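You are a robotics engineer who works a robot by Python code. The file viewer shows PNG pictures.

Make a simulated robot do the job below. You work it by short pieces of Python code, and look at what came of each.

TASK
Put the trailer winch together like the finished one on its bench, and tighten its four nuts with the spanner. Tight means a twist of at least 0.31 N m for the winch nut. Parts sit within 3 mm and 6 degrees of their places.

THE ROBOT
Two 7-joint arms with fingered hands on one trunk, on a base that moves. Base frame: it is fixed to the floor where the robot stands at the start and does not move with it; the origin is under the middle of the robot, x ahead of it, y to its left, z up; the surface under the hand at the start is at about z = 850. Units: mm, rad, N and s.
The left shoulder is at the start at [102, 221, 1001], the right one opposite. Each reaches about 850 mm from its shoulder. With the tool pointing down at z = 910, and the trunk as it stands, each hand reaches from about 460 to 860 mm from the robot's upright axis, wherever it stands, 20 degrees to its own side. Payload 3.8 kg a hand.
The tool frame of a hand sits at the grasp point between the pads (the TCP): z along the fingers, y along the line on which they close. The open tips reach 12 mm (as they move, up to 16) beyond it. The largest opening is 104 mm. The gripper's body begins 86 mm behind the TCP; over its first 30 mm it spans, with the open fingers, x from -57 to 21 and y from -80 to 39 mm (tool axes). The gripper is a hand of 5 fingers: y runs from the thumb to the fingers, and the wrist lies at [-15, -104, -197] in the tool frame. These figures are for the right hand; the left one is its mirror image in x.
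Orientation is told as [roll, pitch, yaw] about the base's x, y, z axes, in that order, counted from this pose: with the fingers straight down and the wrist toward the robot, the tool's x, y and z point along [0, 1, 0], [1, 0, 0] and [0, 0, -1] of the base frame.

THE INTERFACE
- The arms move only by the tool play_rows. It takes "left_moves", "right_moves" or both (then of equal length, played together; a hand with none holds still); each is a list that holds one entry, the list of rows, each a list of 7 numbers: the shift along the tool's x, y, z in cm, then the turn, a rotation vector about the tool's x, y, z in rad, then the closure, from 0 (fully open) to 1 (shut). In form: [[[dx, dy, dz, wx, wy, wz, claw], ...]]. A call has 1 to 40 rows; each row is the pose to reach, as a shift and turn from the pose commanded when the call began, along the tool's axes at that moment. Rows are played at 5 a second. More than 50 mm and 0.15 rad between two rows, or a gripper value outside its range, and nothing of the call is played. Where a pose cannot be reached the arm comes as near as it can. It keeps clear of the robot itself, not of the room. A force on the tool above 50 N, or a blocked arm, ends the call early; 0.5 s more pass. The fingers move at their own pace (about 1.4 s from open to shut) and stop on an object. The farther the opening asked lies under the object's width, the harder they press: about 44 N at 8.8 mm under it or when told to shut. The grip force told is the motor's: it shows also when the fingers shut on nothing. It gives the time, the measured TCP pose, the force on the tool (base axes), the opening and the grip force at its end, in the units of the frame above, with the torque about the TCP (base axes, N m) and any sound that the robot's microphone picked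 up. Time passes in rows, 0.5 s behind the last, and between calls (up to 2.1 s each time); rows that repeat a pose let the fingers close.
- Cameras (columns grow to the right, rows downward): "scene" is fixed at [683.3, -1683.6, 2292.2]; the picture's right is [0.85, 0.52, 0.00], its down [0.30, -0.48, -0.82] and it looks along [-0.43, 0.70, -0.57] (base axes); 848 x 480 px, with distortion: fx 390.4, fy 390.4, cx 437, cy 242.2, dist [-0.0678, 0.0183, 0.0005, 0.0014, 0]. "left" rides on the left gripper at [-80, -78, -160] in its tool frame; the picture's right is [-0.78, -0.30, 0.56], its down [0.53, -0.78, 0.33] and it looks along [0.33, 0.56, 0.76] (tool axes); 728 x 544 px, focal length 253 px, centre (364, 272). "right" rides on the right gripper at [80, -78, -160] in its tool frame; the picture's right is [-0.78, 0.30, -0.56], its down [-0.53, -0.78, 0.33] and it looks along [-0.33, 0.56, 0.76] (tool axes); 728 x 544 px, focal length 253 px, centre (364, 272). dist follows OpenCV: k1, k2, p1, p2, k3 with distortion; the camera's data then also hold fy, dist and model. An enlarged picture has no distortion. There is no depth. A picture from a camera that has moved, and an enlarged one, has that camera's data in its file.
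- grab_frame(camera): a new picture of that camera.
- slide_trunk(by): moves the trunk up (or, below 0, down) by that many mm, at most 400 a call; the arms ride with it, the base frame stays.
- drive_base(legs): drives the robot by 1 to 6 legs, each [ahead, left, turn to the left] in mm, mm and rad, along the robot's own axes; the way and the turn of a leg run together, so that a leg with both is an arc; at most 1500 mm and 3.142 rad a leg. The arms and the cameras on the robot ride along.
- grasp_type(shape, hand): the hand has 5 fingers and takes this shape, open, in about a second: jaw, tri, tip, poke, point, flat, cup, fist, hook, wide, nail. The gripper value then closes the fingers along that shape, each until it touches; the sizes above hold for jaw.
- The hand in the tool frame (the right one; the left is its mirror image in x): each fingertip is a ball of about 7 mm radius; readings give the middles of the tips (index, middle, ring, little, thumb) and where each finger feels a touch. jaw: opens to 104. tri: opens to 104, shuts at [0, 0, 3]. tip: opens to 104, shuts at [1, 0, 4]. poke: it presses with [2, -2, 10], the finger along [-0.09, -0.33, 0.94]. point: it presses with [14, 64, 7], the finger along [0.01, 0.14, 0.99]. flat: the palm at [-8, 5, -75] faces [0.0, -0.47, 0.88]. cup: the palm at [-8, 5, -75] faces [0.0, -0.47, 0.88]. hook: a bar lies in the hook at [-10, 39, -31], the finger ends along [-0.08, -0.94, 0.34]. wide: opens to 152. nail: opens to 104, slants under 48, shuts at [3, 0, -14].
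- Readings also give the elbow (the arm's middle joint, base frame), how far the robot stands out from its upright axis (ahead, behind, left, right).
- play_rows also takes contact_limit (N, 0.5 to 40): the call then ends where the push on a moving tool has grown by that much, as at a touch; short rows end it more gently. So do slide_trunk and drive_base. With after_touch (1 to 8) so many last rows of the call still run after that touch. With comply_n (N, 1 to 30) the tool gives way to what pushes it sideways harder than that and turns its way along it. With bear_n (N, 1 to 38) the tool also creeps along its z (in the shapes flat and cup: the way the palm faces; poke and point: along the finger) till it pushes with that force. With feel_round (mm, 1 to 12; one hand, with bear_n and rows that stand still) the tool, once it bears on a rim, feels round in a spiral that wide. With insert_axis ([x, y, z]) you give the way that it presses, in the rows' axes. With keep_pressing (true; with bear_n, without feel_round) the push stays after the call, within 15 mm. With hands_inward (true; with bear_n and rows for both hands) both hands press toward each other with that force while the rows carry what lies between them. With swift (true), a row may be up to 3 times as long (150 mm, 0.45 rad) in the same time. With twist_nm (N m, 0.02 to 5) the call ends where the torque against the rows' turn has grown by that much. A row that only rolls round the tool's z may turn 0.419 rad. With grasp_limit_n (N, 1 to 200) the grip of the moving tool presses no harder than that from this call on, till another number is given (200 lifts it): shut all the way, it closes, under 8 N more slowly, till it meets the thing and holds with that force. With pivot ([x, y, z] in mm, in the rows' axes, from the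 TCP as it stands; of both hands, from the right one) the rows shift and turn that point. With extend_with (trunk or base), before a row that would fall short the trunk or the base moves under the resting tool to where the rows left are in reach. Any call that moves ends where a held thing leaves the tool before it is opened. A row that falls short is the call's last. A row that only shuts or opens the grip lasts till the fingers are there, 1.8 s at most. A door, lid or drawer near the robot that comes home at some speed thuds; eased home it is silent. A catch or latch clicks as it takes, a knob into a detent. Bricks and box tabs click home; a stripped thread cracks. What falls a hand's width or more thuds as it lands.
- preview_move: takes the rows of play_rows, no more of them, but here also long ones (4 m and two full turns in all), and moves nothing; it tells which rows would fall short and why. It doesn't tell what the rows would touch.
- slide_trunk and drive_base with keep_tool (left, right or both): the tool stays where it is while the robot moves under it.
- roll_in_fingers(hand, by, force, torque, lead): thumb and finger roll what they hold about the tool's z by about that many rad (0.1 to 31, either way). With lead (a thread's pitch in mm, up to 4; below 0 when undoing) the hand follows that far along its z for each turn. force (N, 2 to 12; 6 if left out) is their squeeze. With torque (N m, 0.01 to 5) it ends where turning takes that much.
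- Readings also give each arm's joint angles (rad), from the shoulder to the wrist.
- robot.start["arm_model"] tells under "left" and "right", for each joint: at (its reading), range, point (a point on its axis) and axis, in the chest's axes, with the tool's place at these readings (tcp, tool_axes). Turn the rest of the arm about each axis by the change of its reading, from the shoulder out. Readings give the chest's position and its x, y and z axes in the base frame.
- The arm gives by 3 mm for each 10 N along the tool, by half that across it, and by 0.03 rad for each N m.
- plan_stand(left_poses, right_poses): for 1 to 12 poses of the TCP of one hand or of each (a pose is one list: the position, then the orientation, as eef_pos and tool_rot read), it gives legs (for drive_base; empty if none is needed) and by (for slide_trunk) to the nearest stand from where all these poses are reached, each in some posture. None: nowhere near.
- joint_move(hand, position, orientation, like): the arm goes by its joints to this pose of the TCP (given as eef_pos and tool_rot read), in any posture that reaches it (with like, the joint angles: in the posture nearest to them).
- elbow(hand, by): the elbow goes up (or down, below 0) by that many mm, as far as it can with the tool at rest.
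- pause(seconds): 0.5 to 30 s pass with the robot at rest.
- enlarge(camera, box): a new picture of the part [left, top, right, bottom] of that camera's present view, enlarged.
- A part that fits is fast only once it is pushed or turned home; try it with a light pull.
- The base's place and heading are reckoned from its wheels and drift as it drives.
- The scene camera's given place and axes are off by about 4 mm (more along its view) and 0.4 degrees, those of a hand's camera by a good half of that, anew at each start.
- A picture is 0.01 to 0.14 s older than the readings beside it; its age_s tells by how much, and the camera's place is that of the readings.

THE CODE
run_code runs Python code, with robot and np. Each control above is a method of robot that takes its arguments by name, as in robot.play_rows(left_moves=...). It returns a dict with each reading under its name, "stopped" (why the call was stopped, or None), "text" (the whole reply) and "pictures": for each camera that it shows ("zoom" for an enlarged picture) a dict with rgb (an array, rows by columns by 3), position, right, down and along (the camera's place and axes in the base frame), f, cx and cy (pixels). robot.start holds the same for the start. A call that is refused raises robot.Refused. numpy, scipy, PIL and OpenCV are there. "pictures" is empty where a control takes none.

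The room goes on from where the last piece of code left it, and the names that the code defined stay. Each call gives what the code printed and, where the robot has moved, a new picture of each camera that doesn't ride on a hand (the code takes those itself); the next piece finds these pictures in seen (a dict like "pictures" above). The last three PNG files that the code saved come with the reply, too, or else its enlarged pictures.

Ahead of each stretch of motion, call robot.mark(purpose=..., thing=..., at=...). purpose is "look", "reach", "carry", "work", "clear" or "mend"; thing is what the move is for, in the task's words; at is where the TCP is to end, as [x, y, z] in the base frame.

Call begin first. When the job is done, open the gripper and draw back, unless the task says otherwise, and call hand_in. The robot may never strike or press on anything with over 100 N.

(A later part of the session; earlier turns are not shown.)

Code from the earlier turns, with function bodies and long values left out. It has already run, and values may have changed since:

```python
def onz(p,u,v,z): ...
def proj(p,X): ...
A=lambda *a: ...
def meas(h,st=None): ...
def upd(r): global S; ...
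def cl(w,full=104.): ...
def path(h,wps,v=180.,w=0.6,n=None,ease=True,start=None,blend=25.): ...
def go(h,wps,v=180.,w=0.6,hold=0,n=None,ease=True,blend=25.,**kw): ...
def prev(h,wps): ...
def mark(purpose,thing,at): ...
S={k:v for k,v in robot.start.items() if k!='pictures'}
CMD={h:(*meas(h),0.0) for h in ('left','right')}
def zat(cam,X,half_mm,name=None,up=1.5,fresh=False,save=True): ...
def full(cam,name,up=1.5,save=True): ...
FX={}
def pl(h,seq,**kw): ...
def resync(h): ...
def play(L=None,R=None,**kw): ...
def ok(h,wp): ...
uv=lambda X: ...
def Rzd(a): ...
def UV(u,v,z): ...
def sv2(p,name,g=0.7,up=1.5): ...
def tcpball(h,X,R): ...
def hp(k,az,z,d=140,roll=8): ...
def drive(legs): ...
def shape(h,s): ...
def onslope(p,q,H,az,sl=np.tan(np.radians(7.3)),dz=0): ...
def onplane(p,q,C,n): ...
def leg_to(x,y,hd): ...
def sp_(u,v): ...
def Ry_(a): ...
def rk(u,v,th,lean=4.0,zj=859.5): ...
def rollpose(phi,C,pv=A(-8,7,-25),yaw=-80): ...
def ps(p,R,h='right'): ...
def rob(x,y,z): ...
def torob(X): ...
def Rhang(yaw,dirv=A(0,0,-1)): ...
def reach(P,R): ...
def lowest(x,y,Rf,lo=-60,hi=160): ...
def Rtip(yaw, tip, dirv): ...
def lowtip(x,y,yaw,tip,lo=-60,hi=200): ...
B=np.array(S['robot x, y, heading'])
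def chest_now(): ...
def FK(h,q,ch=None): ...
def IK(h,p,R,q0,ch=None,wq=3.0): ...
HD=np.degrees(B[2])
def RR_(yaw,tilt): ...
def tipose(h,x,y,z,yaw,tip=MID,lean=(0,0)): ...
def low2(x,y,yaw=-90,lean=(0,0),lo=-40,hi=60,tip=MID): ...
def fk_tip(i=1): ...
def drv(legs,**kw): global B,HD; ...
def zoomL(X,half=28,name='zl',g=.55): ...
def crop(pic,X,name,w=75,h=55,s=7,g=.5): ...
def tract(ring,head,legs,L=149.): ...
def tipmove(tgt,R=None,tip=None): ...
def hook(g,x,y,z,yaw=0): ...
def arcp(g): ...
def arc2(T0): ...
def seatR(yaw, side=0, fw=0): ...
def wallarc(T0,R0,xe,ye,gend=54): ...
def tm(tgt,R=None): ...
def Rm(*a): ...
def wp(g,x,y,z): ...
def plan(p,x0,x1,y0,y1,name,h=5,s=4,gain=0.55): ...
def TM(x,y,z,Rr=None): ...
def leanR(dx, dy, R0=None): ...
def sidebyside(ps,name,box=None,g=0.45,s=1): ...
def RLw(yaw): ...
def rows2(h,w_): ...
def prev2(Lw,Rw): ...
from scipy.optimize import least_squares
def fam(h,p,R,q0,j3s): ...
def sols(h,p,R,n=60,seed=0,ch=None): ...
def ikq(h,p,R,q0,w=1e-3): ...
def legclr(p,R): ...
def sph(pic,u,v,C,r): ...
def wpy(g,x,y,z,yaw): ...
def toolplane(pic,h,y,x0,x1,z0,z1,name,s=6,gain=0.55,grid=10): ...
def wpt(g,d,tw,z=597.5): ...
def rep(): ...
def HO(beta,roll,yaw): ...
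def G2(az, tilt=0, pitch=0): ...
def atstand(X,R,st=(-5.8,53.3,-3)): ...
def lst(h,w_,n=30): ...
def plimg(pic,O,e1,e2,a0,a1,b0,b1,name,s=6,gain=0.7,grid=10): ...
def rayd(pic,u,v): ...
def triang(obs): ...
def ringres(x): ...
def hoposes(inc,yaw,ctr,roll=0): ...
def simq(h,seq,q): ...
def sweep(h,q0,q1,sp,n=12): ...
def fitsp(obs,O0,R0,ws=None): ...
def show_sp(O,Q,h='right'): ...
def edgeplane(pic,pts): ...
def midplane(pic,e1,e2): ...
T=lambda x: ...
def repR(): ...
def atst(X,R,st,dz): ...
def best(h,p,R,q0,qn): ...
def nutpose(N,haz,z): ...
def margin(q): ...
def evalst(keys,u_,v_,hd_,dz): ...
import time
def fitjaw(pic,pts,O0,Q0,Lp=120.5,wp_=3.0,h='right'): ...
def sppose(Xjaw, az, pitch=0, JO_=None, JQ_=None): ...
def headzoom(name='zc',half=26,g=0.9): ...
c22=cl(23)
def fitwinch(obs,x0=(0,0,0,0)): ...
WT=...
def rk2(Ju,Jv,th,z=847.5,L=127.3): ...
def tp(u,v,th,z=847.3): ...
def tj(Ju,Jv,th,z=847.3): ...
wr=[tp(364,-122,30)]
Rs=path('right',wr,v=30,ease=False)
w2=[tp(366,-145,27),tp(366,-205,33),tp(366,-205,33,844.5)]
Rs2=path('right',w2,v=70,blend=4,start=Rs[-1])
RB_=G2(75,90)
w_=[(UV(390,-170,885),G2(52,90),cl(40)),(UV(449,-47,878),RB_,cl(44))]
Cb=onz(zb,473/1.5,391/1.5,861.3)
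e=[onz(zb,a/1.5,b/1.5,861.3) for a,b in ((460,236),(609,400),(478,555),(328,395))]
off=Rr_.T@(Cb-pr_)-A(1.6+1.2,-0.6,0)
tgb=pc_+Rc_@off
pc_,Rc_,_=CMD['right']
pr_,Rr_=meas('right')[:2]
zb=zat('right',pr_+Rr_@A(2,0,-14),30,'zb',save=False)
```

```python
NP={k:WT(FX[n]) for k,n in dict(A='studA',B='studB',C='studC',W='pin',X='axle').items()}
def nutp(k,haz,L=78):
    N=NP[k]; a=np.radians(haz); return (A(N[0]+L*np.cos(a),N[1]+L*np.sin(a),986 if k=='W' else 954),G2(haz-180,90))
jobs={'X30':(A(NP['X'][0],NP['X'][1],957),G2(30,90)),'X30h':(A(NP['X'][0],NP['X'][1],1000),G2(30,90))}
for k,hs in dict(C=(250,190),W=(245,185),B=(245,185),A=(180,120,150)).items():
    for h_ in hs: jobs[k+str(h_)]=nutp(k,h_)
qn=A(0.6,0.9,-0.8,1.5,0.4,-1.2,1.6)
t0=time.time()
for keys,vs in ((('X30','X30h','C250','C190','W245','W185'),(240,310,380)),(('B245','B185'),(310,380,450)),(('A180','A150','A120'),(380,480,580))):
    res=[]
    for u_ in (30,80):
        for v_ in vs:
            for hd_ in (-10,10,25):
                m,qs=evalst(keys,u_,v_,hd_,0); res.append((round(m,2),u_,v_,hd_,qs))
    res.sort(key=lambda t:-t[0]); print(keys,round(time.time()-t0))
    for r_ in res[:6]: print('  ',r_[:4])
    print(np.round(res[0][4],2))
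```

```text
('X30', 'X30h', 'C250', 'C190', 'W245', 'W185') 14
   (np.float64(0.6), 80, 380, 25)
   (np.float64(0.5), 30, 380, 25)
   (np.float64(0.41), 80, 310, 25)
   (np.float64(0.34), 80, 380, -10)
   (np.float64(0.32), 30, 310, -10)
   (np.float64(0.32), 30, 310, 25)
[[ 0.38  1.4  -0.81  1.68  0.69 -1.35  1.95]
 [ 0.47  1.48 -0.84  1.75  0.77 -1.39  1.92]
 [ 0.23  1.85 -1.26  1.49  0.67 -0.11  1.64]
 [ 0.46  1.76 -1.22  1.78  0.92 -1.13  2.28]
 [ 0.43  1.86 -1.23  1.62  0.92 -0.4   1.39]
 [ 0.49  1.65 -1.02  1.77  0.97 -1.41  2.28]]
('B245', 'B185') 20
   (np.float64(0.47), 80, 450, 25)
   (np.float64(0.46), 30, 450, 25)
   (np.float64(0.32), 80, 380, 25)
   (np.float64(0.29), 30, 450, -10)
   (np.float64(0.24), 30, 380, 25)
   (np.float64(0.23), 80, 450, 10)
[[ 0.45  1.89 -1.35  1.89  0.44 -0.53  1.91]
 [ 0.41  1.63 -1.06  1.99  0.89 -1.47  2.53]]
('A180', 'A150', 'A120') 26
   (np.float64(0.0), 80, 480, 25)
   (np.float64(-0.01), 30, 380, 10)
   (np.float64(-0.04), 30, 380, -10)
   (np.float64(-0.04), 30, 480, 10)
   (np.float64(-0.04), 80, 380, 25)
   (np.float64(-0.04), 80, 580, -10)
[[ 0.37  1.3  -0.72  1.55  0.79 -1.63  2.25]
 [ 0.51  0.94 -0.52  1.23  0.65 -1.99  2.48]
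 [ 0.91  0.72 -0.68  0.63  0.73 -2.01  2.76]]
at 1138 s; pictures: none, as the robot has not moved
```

```python
pc_,Rc_,_=CMD['right']
stN=UV(68,380,0); hdN=22.0
hovW=A(NP['X'][0],NP['X'][1],1008)-G2(30,90)@A(3,-1,0)+Rzd(10)@A(-8,8,0)
Qb=Rzd(HD)@Rzd(hdN).T
pre=A(B[0],B[1],0)+Qb@(hovW-A(stN[0],stN[1],0)); Rpre=Qb@G2(30,90); print(uv(pre),pre[2])
w_=[(pc_+A(0,0,8),Rc_,1.0),(pc_+A(0,0,45),Rc_,1.0),(pre,Rpre,1.0)]
Rs=path('right',w_,v=130,w=0.55,blend=15)
assert ok('right',Rs)
mark('carry','green bush',hovW)
pl('right',Rs); repR()
lg=leg_to(stN[0],stN[1],np.radians(hdN)) if False else None
print(leg_to(stN[0],stN[1],hdN),leg_to(stN[0],stN[1],np.radians(hdN)))
```

```text
[ 385.063 -150.601] 1008.0
None w 20.1 F 6.8 [[2.5, 16.2, -13.7], [1.4, -19.6, -15.8]] [[4.0, 13.2, -13.1], None, None, None, [2.9, -13.6, -14.5]] False [-0.1, -0.2, 0.2] [-0.01, 0.01, 0.0]
[93.88767345948825, -13.868951630648429, 0.2049724354387525] [94.77417106489331, 3.980717592808587, -0.1722984167646924]
at 1142 s; pictures: scene
```

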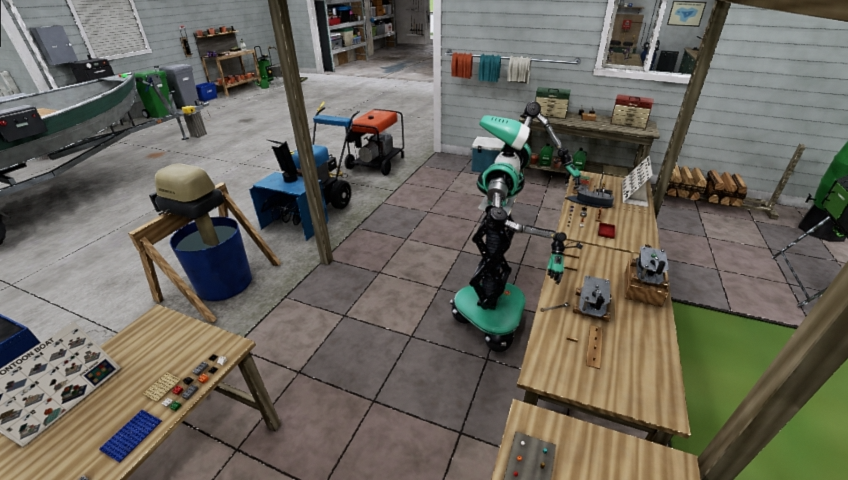

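```python
drv([leg_to(stN[0],stN[1],hdN)]); repR(); print(uv(meas('right')[0]),meas('right')[0][2],CMD['right'][2],S['stands out'])
pr_,Rr_=meas('right')[:2]
pR=full('right','R')
zb=zat('right',0.5*(pr_+Rr_@A(2,0,-14)+NP['X']),45,'zb',save=False); sv2(zb,'zb',g=0.8)
```

```text
None [  3.8   379.9     0.376] uv [ 69.7 373.5] None
None w 20.2 F 7.2 [[2.5, 16.2, -13.7], [1.4, -19.6, -15.8]] [[3.7, 12.5, -12.2], None, None, None, [3.4, -13.4, -15.5]] False [0.0, -0.2, -0.8] [0.01, -0.03, 0.0]
[580.498 -60.014] 1006.9 1.0 [445.0, 370.0, 460.0, 592.0]
at 1143 s; pictures: scene, R.png, zb.png
```

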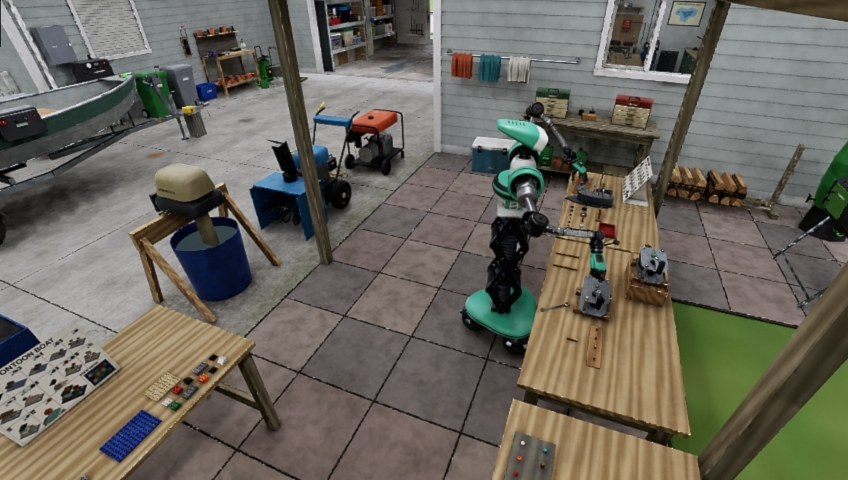

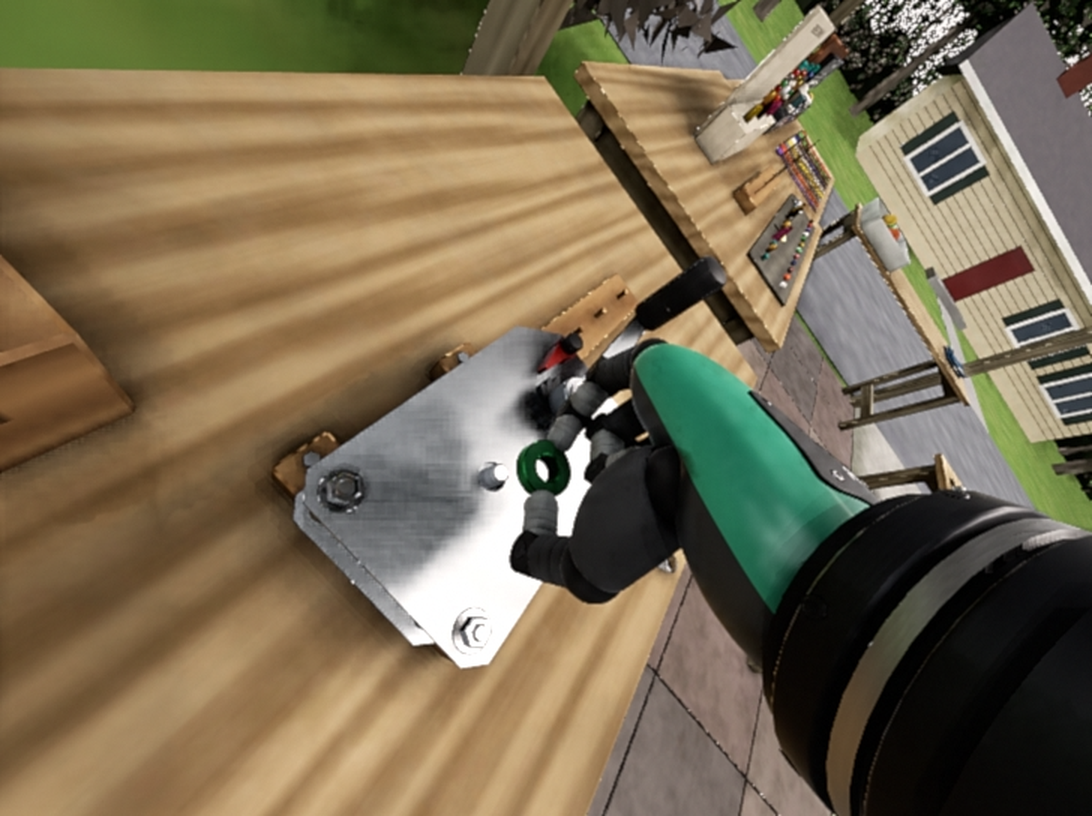

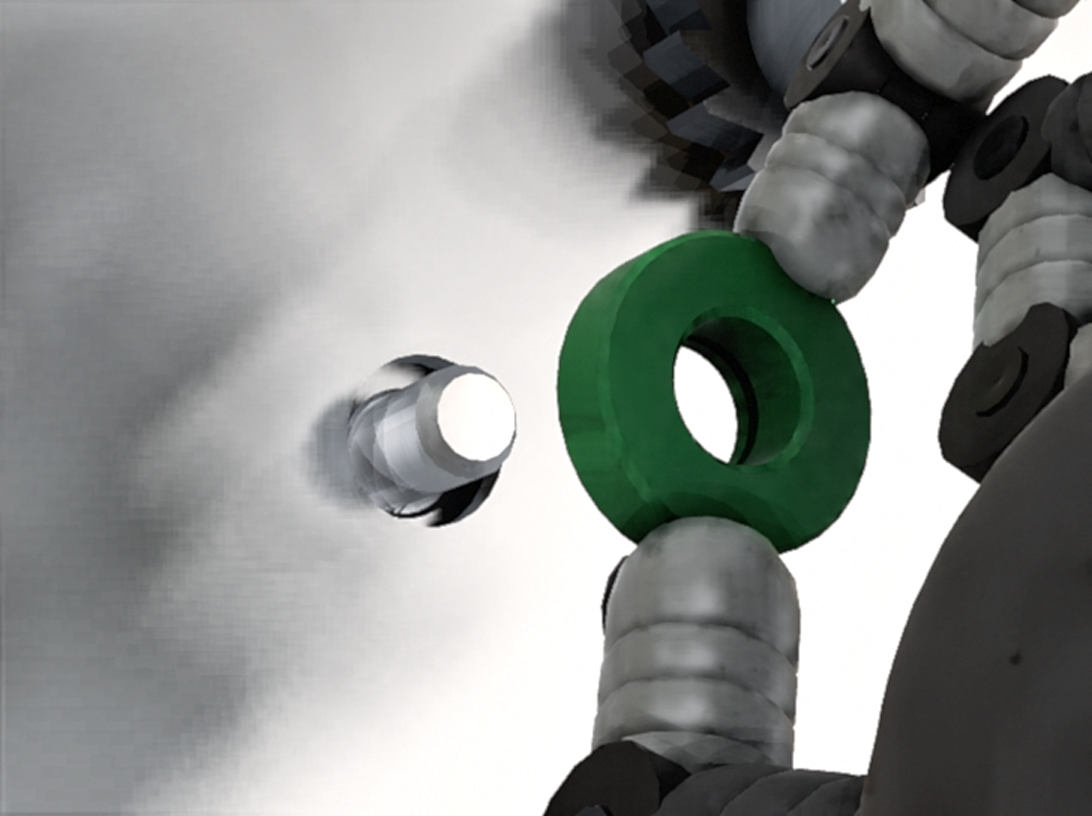

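```python
import inspect
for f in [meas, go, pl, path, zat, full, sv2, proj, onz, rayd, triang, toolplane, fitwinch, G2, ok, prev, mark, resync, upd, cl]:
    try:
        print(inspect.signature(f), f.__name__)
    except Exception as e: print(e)
print(CMD['right'])
print(meas('right'))
print(NP, )
```

```text
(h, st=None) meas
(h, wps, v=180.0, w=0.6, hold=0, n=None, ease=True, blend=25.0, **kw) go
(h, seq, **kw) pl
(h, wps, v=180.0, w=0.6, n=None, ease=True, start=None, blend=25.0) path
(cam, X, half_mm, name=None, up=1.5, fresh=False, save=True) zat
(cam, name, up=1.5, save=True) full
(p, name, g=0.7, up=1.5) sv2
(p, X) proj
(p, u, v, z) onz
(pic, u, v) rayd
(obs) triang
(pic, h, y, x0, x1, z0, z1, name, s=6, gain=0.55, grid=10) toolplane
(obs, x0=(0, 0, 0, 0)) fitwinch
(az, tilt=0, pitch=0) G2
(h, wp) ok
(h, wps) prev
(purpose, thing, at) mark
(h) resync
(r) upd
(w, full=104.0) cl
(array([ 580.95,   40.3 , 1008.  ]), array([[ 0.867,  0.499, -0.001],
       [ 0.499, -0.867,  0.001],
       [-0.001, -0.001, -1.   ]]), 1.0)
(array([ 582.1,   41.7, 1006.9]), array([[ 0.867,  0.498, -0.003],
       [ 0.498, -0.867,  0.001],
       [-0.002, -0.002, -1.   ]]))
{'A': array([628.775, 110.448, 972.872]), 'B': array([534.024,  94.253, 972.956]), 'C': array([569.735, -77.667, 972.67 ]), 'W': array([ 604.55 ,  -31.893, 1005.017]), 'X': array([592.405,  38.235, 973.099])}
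at 1143 s; pictures: none, as the robot has not moved
```

```python
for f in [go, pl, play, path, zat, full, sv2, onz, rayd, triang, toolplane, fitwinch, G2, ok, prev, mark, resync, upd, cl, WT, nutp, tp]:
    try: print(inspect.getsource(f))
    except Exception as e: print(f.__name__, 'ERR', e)
pr=full('right','r.png')
zb=zat('right',np.array([588,40,990.]),45,'zb.png')
```

```text
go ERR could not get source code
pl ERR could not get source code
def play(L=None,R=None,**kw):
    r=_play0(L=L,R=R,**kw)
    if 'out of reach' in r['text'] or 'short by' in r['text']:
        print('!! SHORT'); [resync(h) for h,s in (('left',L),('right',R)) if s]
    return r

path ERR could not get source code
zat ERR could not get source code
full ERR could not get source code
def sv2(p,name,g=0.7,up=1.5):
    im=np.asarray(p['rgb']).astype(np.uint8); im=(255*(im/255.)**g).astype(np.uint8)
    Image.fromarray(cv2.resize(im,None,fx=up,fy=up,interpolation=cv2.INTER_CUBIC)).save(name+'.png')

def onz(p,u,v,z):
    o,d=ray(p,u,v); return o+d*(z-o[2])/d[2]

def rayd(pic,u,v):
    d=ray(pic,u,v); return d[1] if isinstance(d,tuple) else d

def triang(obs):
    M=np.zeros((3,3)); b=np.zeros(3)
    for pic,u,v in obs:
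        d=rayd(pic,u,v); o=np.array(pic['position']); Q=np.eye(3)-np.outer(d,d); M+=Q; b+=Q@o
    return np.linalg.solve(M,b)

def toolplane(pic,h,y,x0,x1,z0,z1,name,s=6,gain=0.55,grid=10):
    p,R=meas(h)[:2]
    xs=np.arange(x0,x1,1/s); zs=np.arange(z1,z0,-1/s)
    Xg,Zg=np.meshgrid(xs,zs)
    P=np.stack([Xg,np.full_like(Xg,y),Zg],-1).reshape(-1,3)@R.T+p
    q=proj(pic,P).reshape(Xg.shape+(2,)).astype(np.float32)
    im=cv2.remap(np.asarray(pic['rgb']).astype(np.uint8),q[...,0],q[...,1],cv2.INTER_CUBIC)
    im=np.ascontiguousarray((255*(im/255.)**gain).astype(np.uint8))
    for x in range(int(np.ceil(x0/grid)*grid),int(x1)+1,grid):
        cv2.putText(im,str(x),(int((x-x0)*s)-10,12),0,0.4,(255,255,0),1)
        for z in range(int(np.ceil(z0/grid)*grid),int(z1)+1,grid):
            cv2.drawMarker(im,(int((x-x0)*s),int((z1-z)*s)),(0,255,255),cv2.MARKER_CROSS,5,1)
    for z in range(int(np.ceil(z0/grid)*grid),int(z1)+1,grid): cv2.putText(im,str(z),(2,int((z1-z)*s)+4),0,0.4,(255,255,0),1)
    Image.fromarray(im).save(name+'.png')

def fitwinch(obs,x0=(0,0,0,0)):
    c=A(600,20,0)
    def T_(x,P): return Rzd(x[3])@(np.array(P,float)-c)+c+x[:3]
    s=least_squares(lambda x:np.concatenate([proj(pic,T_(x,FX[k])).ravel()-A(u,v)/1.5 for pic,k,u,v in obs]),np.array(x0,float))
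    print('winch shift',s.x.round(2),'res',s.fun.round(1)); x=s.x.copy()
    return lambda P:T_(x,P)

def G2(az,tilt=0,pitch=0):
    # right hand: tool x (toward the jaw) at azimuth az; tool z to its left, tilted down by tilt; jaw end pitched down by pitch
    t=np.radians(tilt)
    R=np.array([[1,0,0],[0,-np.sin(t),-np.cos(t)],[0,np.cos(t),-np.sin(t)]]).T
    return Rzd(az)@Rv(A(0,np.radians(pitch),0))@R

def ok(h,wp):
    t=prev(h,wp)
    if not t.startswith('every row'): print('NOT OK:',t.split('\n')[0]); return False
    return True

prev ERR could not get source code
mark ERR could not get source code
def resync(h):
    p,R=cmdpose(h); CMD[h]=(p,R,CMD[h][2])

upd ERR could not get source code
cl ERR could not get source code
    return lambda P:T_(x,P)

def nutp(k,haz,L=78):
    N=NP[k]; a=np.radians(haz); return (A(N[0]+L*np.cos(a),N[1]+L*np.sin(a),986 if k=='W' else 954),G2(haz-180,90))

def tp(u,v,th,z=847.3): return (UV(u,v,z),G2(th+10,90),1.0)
at 1143 s; pictures: r.png.png, zb.png.png
```

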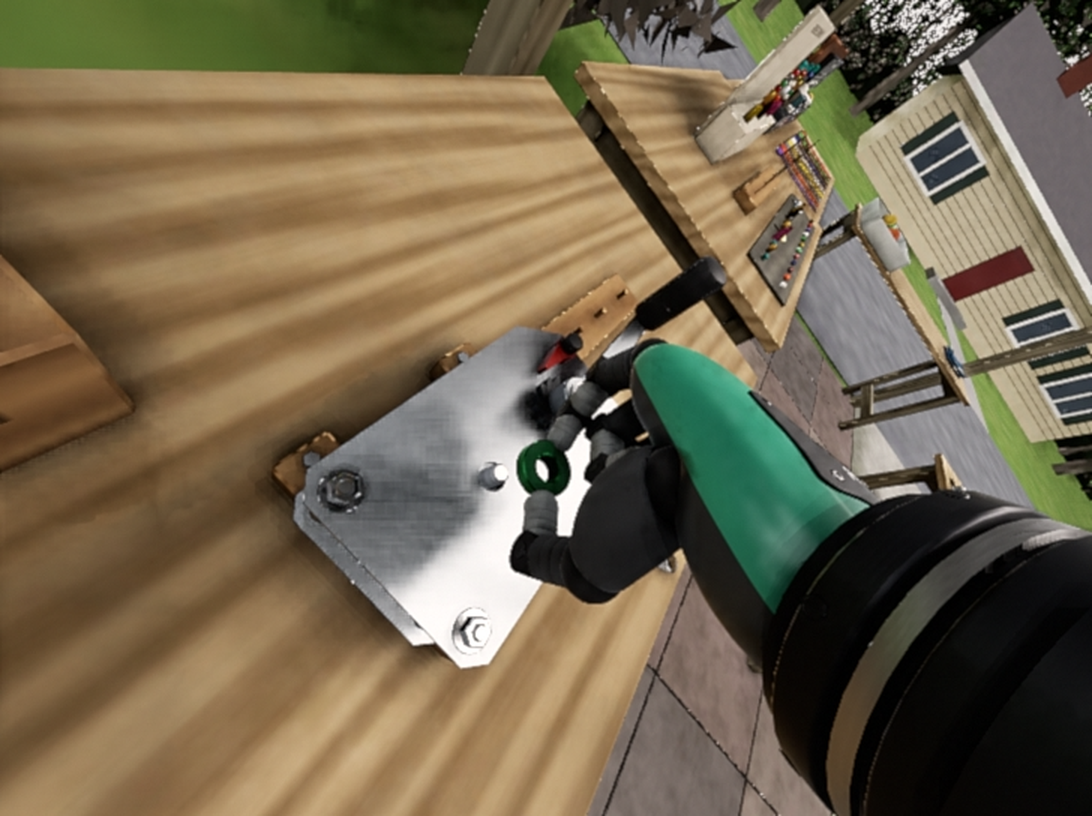

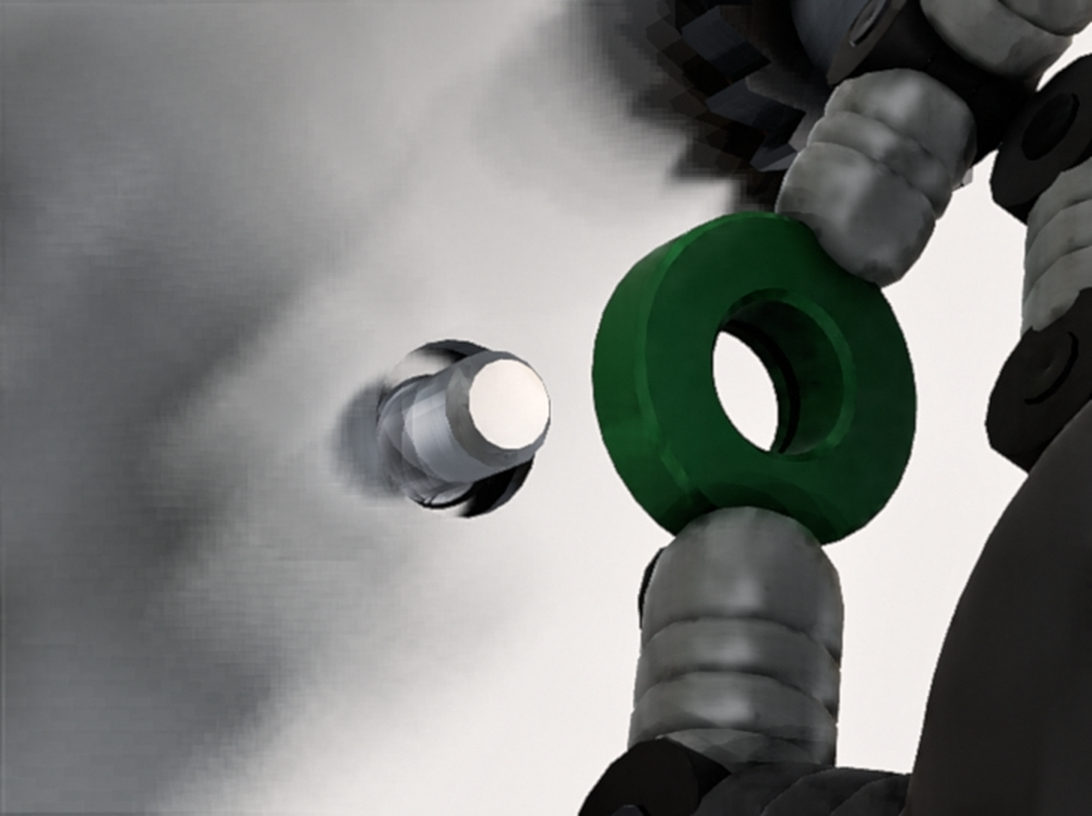

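```python
p,R=meas('right')[:2]
ax=onz(zb,508/1.5,405/1.5,973); print('axle',ax,uv(ax))
for z in (1019,1021,1023,1025):
    b=onz(zb,785/1.5,372/1.5,z); 
    pts=np.array([onz(zb,u/1.5,v/1.5,z) for u,v in [(916,410),(905,350),(885,295),(755,213),(700,238),(665,280),(645,350),(652,420),(675,475),(850,532),(890,495)]])
    s=least_squares(lambda x:np.hypot(pts[:,0]-x[0],pts[:,1]-x[1])-x[2],[b[0],b[1],13])
    print(z,b,R.T@(b-p),s.x,s.fun.round(1))
pts=np.array([onz(zb,u/1.5,v/1.5,961) for u,v in [(450,340),(420,346),(392,372),(378,420),(392,470),(420,503),(465,517),(505,502),(532,465)]])
s=least_squares(lambda x:np.hypot(pts[:,0]-x[0],pts[:,1]-x[1])-x[2],[ax[0],ax[1],9]); print('hole',s.x,s.fun.round(1))
for k,(u,v) in dict(B=(478,632),C=(345,490)).items():
    print(k,onz(pr,u/1.5,v/1.5,973),NP[k])
print(S.keys() if isinstance(S,dict) else type(S))
```

```text
axle [591.195  37.572 973.   ] [588.738 -65.659]
1019 [ 585.013   39.768 1019.   ] [  1.539   3.102 -12.109] [584.659  40.139  13.807] [ 0.  -0.3  0.2  0.5 -0.1 -0.3 -0.2  0.   0.3 -0.  -0. ]
1021 [ 585.387   41.226 1021.   ] [  2.586   2.021 -14.109] [585.038  41.592  13.622] [ 0.  -0.3  0.2  0.4 -0.1 -0.3 -0.2  0.   0.3 -0.  -0. ]
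1023 [ 585.761   42.684 1023.   ] [  3.632   0.939 -16.109] [585.417  43.045  13.438] [ 0.  -0.3  0.2  0.4 -0.1 -0.3 -0.2  0.   0.3 -0.  -0. ]
1025 [ 586.135   44.142 1025.   ] [  4.679  -0.142 -18.109] [585.795  44.498  13.253] [ 0.  -0.3  0.2  0.4 -0.1 -0.3 -0.2  0.   0.3 -0.  -0. ]
hole [590.99   36.953   9.252] [-0.1  0.1  0.  -0.  -0.2  0.1  0.1 -0.  -0. ]
B [534.321  94.643 973.   ] [534.024  94.253 972.956]
C [626.487 110.984 973.   ] [569.735 -77.667 972.67 ]
dict_keys(['stopped', 'text', 'time', 'left_eef_pos', 'left_tool_rot', 'left_wrist_force', 'left_wrist_torque', 'left_gripper_width', 'left_gripper_force', 'left_shape', 'left_fingertips', 'left_joint angles', 'left_elbow', 'right_eef_pos', 'right_tool_rot', 'right_wrist_force', 'right_wrist_torque', 'right_gripper_width', 'right_gripper_force', 'right_shape', 'right_fingertips', 'right_joint angles', 'right_elbow', 'trunk travel left (down, up)', 'robot x, y, heading', 'stands out', 'chest position', 'chest axes', 'arm_model', "left joints allow a turn about the tool's z of", 'left_mean force', 'right_mean force', 'left_touch', 'stopped in row 6 (left hand)', 'stopped in row 20 (left hand)', "right joints allow a turn about the tool's z of", 'right_touch', 'stopped in row 20 (right hand)', 'stopped in row 4 (left hand)', 'stopped in row 9 (left hand)', 'stopped in row 11 (left hand)', 'left hand out of reach, approached as far as the arm can', 'stopped in row 23 (right hand)', 'stopped in row 7 (left hand)', 'stopped in row 8 (left hand)', 'stopped in row 29 (right hand)', 'stopped in row 15 (left hand)', 'stopped in row 10 (left hand)', 'stopped in row 3 (right hand)', 'fingers rolled', 'strokes', 'stopped in row 13 (left hand)', 'stopped in row 6 (right hand)', 'stopped in row 8 (right hand)', 'heard', 'stopped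 in row 4 (right hand)', 'right_still pressing with', 'stopped in row 5 (right hand)', 'stopped in row 13 (right hand)', 'stopped in row 12 (right hand)', 'stopped in row 7 (right hand)', 'right hand out of reach, approached as far as the arm can', 'stopped in row 9 (right hand)'])
at 1143 s; pictures: none, as the robot has not moved
```

```python
print(S['right_fingertips'], S['right_gripper_width'],S['right_gripper_force'],S['right_wrist_force'])
p0,R0,c0=CMD['right']
tgt=p0+A(5.9,-4.9,0); tgt[2]=972.5
wp=[(A(tgt[0],tgt[1],990),R0,1.0),(tgt,R0,1.0)]
mark('carry','green bush',tgt)
if ok('right',wp):
    r=go('right',wp,v=40,blend=8,contact_limit=3)
    print(r['stopped'],meas('right')[0],S['right_wrist_force'],S.get('right_touch'))
zb=zat('right',np.array([591,38,975.]),40,'zb')
pr=full('right','r')
```

```text
[[2.5, 16.2, -13.7], [-7.7, -2.3, -58.2], [-24.8, -3.8, -65.1], [-37.5, -5.9, -71.3], [1.4, -19.6, -15.8]] 20.2 7.2 [0.0, -0.2, -0.8]
None [586.9  34.7 972.8] [0.3, -0.5, -0.3] [[3.6, 13.4, -13.1], None, None, None, [3.4, -14.4, -15.0]]
at 1146 s; pictures: scene, zb.png, r.png
```

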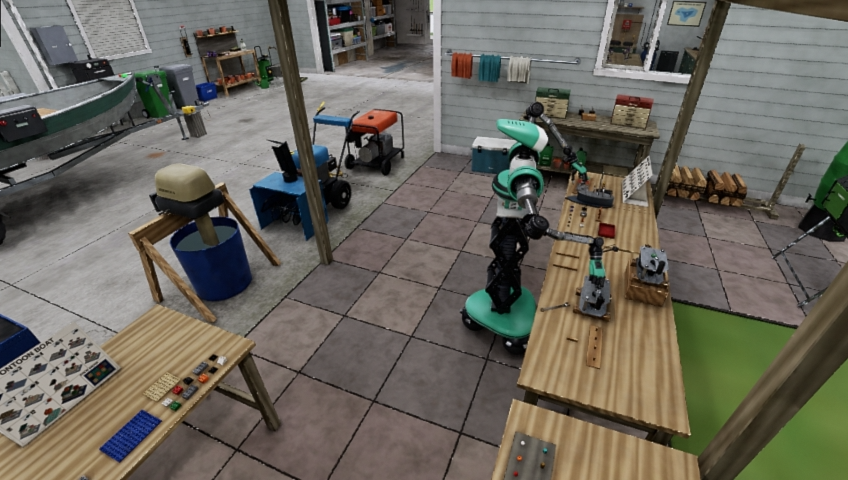

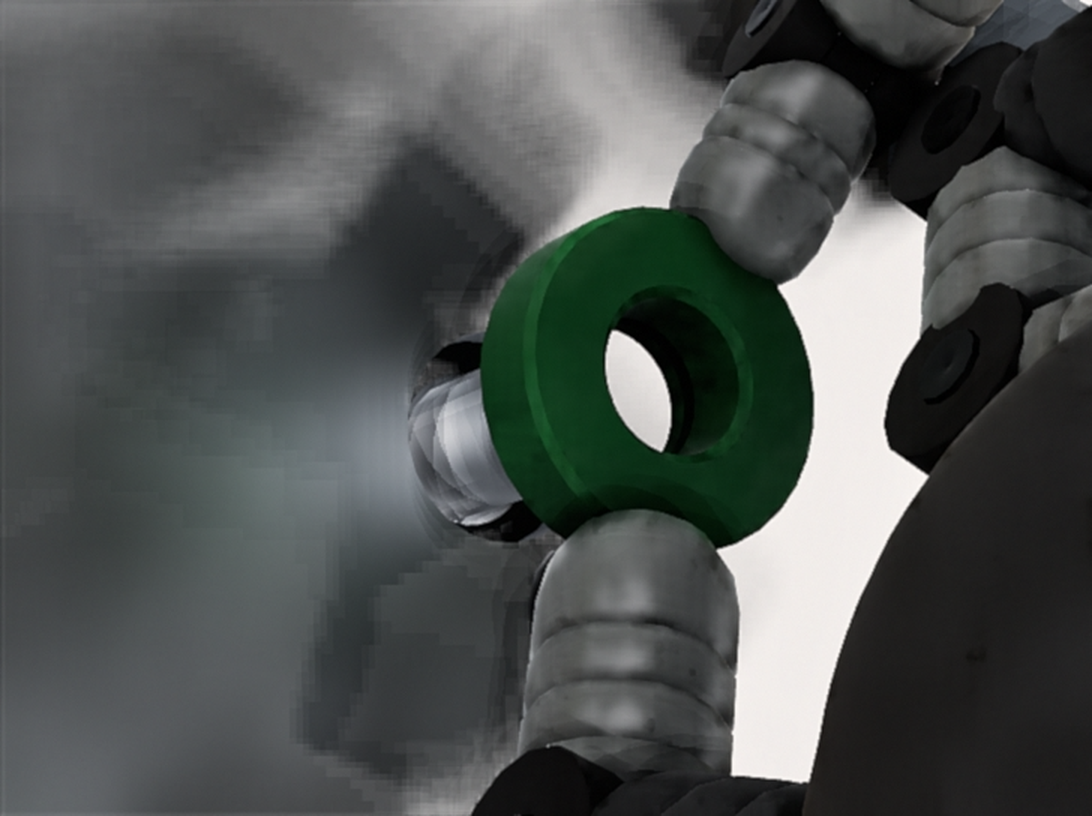

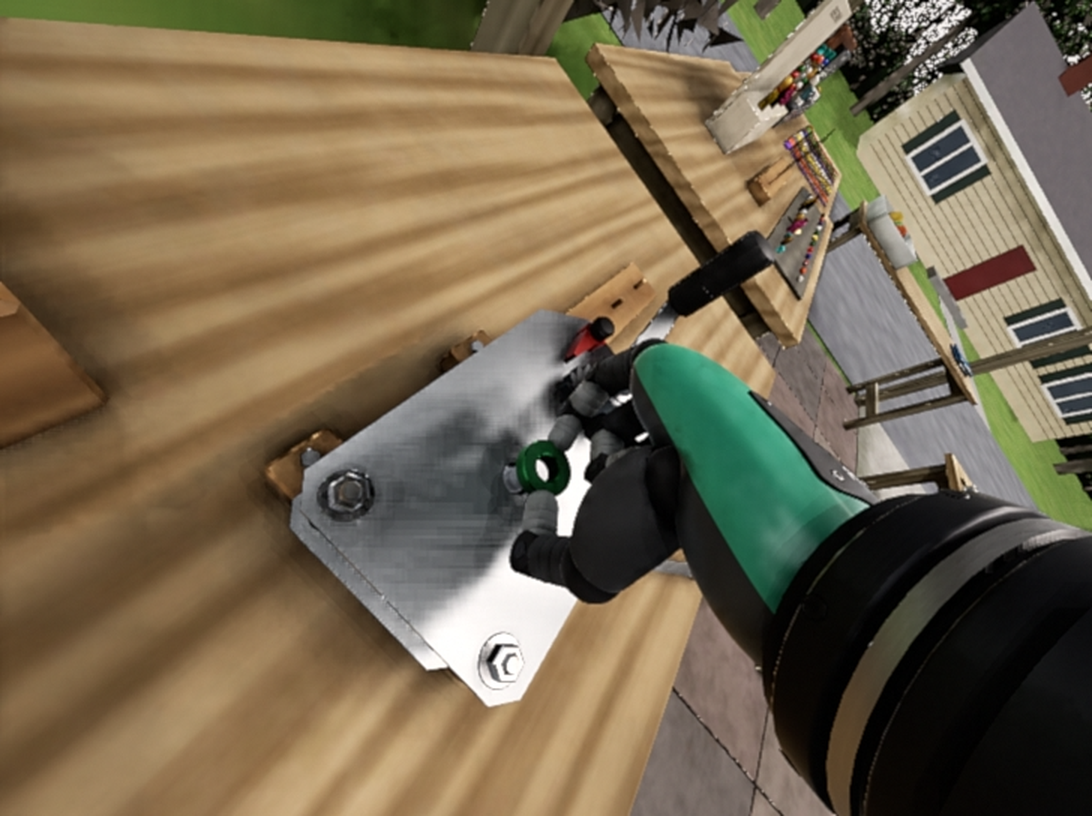

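```python
p,R=meas('right')[:2]
pts=np.array([onz(zb,u/1.5,v/1.5,961) for u,v in [(478,341),(445,345),(420,375),(407,420),(416,472),(442,515),(475,536),(510,541),(545,525)]])
s=least_squares(lambda x:np.hypot(pts[:,0]-x[0],pts[:,1]-x[1])-x[2],[591,37,9]); print('hole',s.x,s.fun.round(1), R.T@(A(s.x[0],s.x[1],p[2])-p))
p0,R0,c0=CMD['right']
tgt=p0+A(0.4,0.2,0); tgt[2]=953
wp=[(tgt,R0,1.0)]
mark('carry','green bush',tgt)
if ok('right',wp):
    r=go('right',wp,v=12,ease=False,contact_limit=3)
    print(r['stopped'],meas('right')[0],S['right_wrist_force'],r.get('right_touch'),r.get('heard'))
zb=zat('right',np.array([591,38,968.]),40,'zb')
```

```text
hole [591.276  37.673   8.919] [-0.3  0.4  0.1 -0.1 -0.2  0.   0.1  0.1 -0.1] [ 5.275 -0.396 -0.01 ]
None [585.9  34.7 954.2] [-2.5, -1.0, 3.0] [[2.4, 13.5, -14.8], None, None, None, [2.3, -14.8, -14.7]] None
at 1148 s; pictures: scene, zb.png
```

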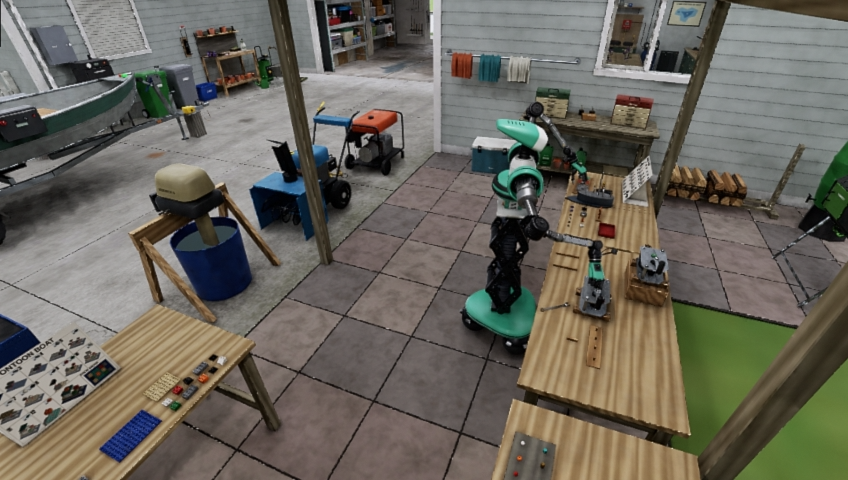

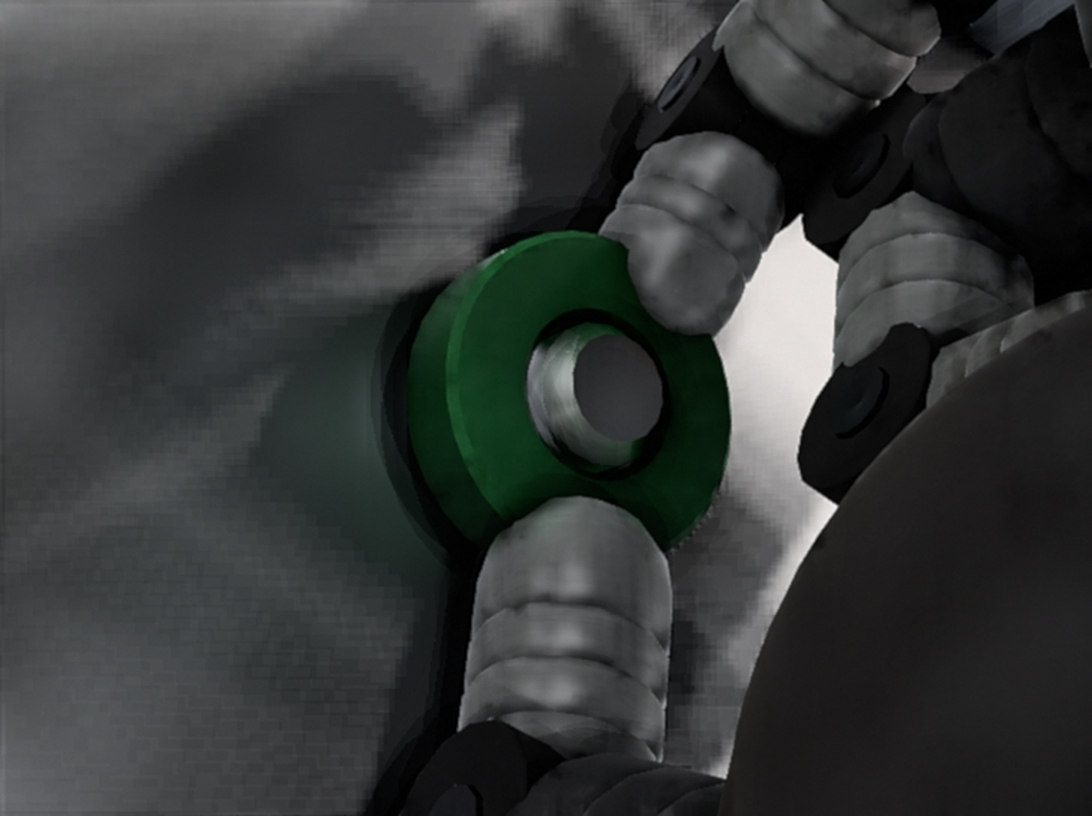

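```python
ax=onz(zb,618/1.5,388/1.5,973); print('axle',ax)
for z in (966,967,968,969,970,971):
    pts=np.array([onz(zb,u/1.5,v/1.5,z) for u,v in [(730,425),(722,362),(575,232),(520,247),(478,290),(455,350),(455,420),(475,480),(680,540),(715,492)]])
    s=least_squares(lambda x:np.hypot(pts[:,0]-x[0],pts[:,1]-x[1])-x[2],[591,37,13])
    print(z,s.x,np.abs(s.fun).max().round(1), 'bore',onz(zb,597/1.5,394/1.5,z))
for z in (960,961,962,963,964):
    pts=np.array([onz(zb,u/1.5,v/1.5,z) for u,v in [(440,296),(416,340),(407,400),(415,460),(440,512),(470,542)]])
    print(z, np.hypot(pts[:,0]-ax[0],pts[:,1]-ax[1]).round(1))
print(S['right_fingertips'])
```

```text
axle [590.766  36.377 973.   ]
966 [590.102  33.593  14.275] 0.4 bore [590.206  33.389 966.   ]
967 [590.28   34.321  14.179] 0.4 bore [590.383  34.119 967.   ]
968 [590.458  35.049  14.084] 0.4 bore [590.56   34.849 968.   ]
969 [590.636  35.778  13.988] 0.4 bore [590.738  35.578 969.   ]
970 [590.814  36.506  13.893] 0.4 bore [590.915  36.308 970.   ]
971 [590.992  37.234  13.797] 0.4 bore [591.092  37.038 971.   ]
960 [13.5 12.9 12.4 12.5 12.6 12.6]
961 [13.7 13.3 13.  13.1 13.2 13.1]
962 [13.9 13.7 13.5 13.7 13.8 13.6]
963 [14.1 14.1 14.1 14.3 14.4 14.1]
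964 [14.3 14.5 14.7 14.9 15.  14.6]
[[2.9, 13.9, -13.7], [-7.7, -2.3, -58.2], [-24.8, -3.8, -65.1], [-37.5, -5.9, -71.3], [2.0, -15.9, -15.0]]
at 1148 s; pictures: none, as the robot has not moved
```

```python
print(S['right_gripper_width'],S['right_gripper_force'])
p0,R0,c0=CMD['right']; pm=meas('right')[0]
ctr=p0+A(-0.8,-0.3,0)
mark('work','green bush',A(ctr[0],ctr[1],962))
seq=[(A(ctr[0],ctr[1],954),R0,cl(36)),(A(ctr[0],ctr[1],955),R0,cl(36)),(A(ctr[0],ctr[1],962),R0,cl(36)),(A(ctr[0],ctr[1],967),R0,cl(34)),(A(ctr[0],ctr[1],968),R0,cl(13.5)),(A(ctr[0],ctr[1],968),R0,cl(13.5))]
r=pl('right',seq); print(r['stopped'],meas('right')[0],S['right_wrist_force'],S['right_gripper_width'],S['right_fingertips'],r.get('heard'))
zb=zat('right',np.array([591,38,968.]),40,'zb')
```

```text
15.7 6.8
None [585.4  34.1 968.2] [-0.3, 0.3, -0.5] 20.1 [[3.4, 14.6, -12.7], [-7.2, -4.2, -47.4], [-24.9, -6.2, -54.9], [-36.6, -7.9, -61.8], [2.0, -19.6, -14.8]] None
at 1150 s; pictures: scene, zb.png
```

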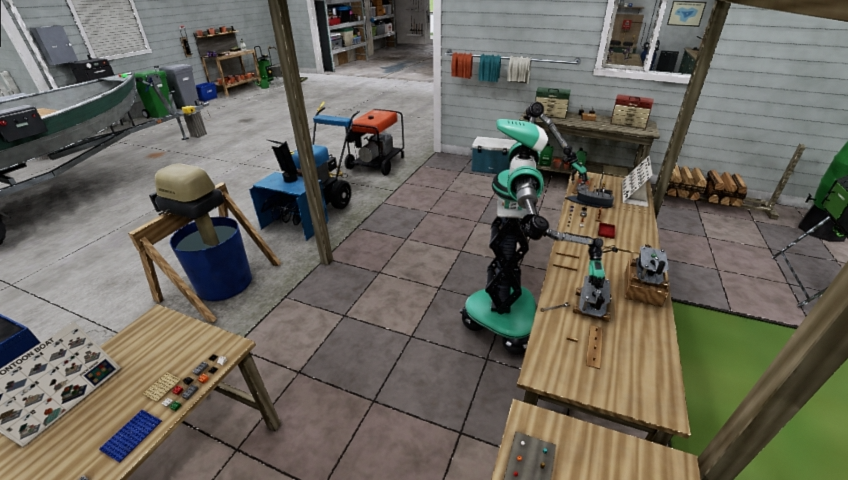

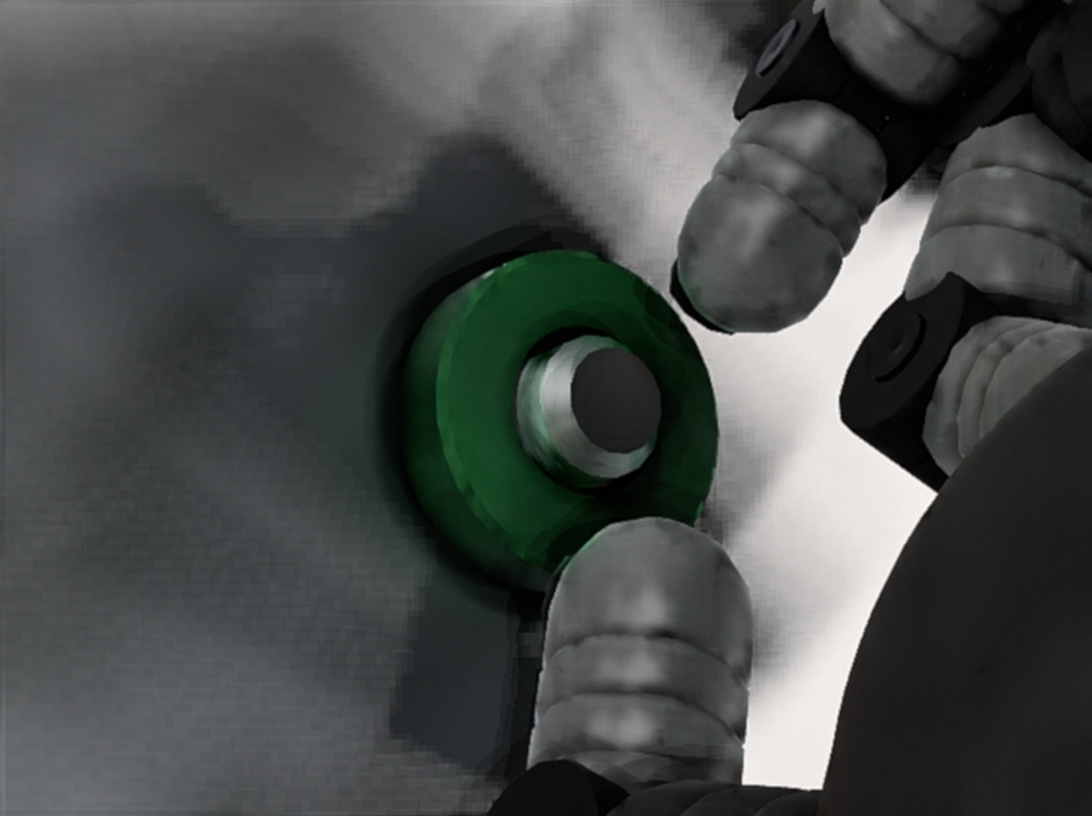

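```python
p0,R0,c0=CMD['right']
mark('work','green bush',A(p0[0],p0[1],961))
r=pl('right',[(p0+A(0.6,-0.9,-2.5),R0,cl(13)),(p0+A(0.6,-0.9,-4),R0,cl(13))]+[(p0+A(0.6,-0.9,-4),R0,cl(13))]*7,bear_n=12,grasp_limit_n=20)
print(r['stopped'],meas('right')[0],S['right_wrist_force'],S['right_gripper_width'],S['right_fingertips'],r.get('heard'),r.get('right_touch'))
print(r['text'][-500:])
zb=zat('right',np.array([591,38,968.]),40,'zb')
```

```text
None [586.4  35.3 963.2] [0.6, 1.1, 13.1] 14.4 [[3.5, 13.9, -13.9], [-8.7, -4.4, -46.7], [-24.9, -6.2, -54.9], [-36.6, -7.9, -61.8], [0.8, -15.0, -15.3]] None [[6.4, 11.0, -6.5], None, None, None, [-0.8, -10.7, -6.5]]
5.0, -15.3]]
right_touch: [[6.4, 11.0, -6.5], -, -, -, [-0.8, -10.7, -6.5]]
right_joint angles: [0.387, 1.257, -0.7, 1.618, 0.6, -1.417, 1.831]
right_elbow: [254.6, -49.1, 1253.9]
right joints allow a turn about the tool's z of: [1.571, -1.047]
trunk travel left (down, up): [-417.0, 39.0]
robot x, y, heading: [3.5, 379.8, 0.376]
stands out: [443.0, 370.0, 462.0, 597.0]
chest position: [-27.0, 373.3, 1347.0]
chest axes: [[0.9283, 0.3719, -0.004], [-0.3719, 0.9283, -0.0015], [0.0031, 0.0028, 1.0]]
at 1152 s; pictures: scene, zb.png
```

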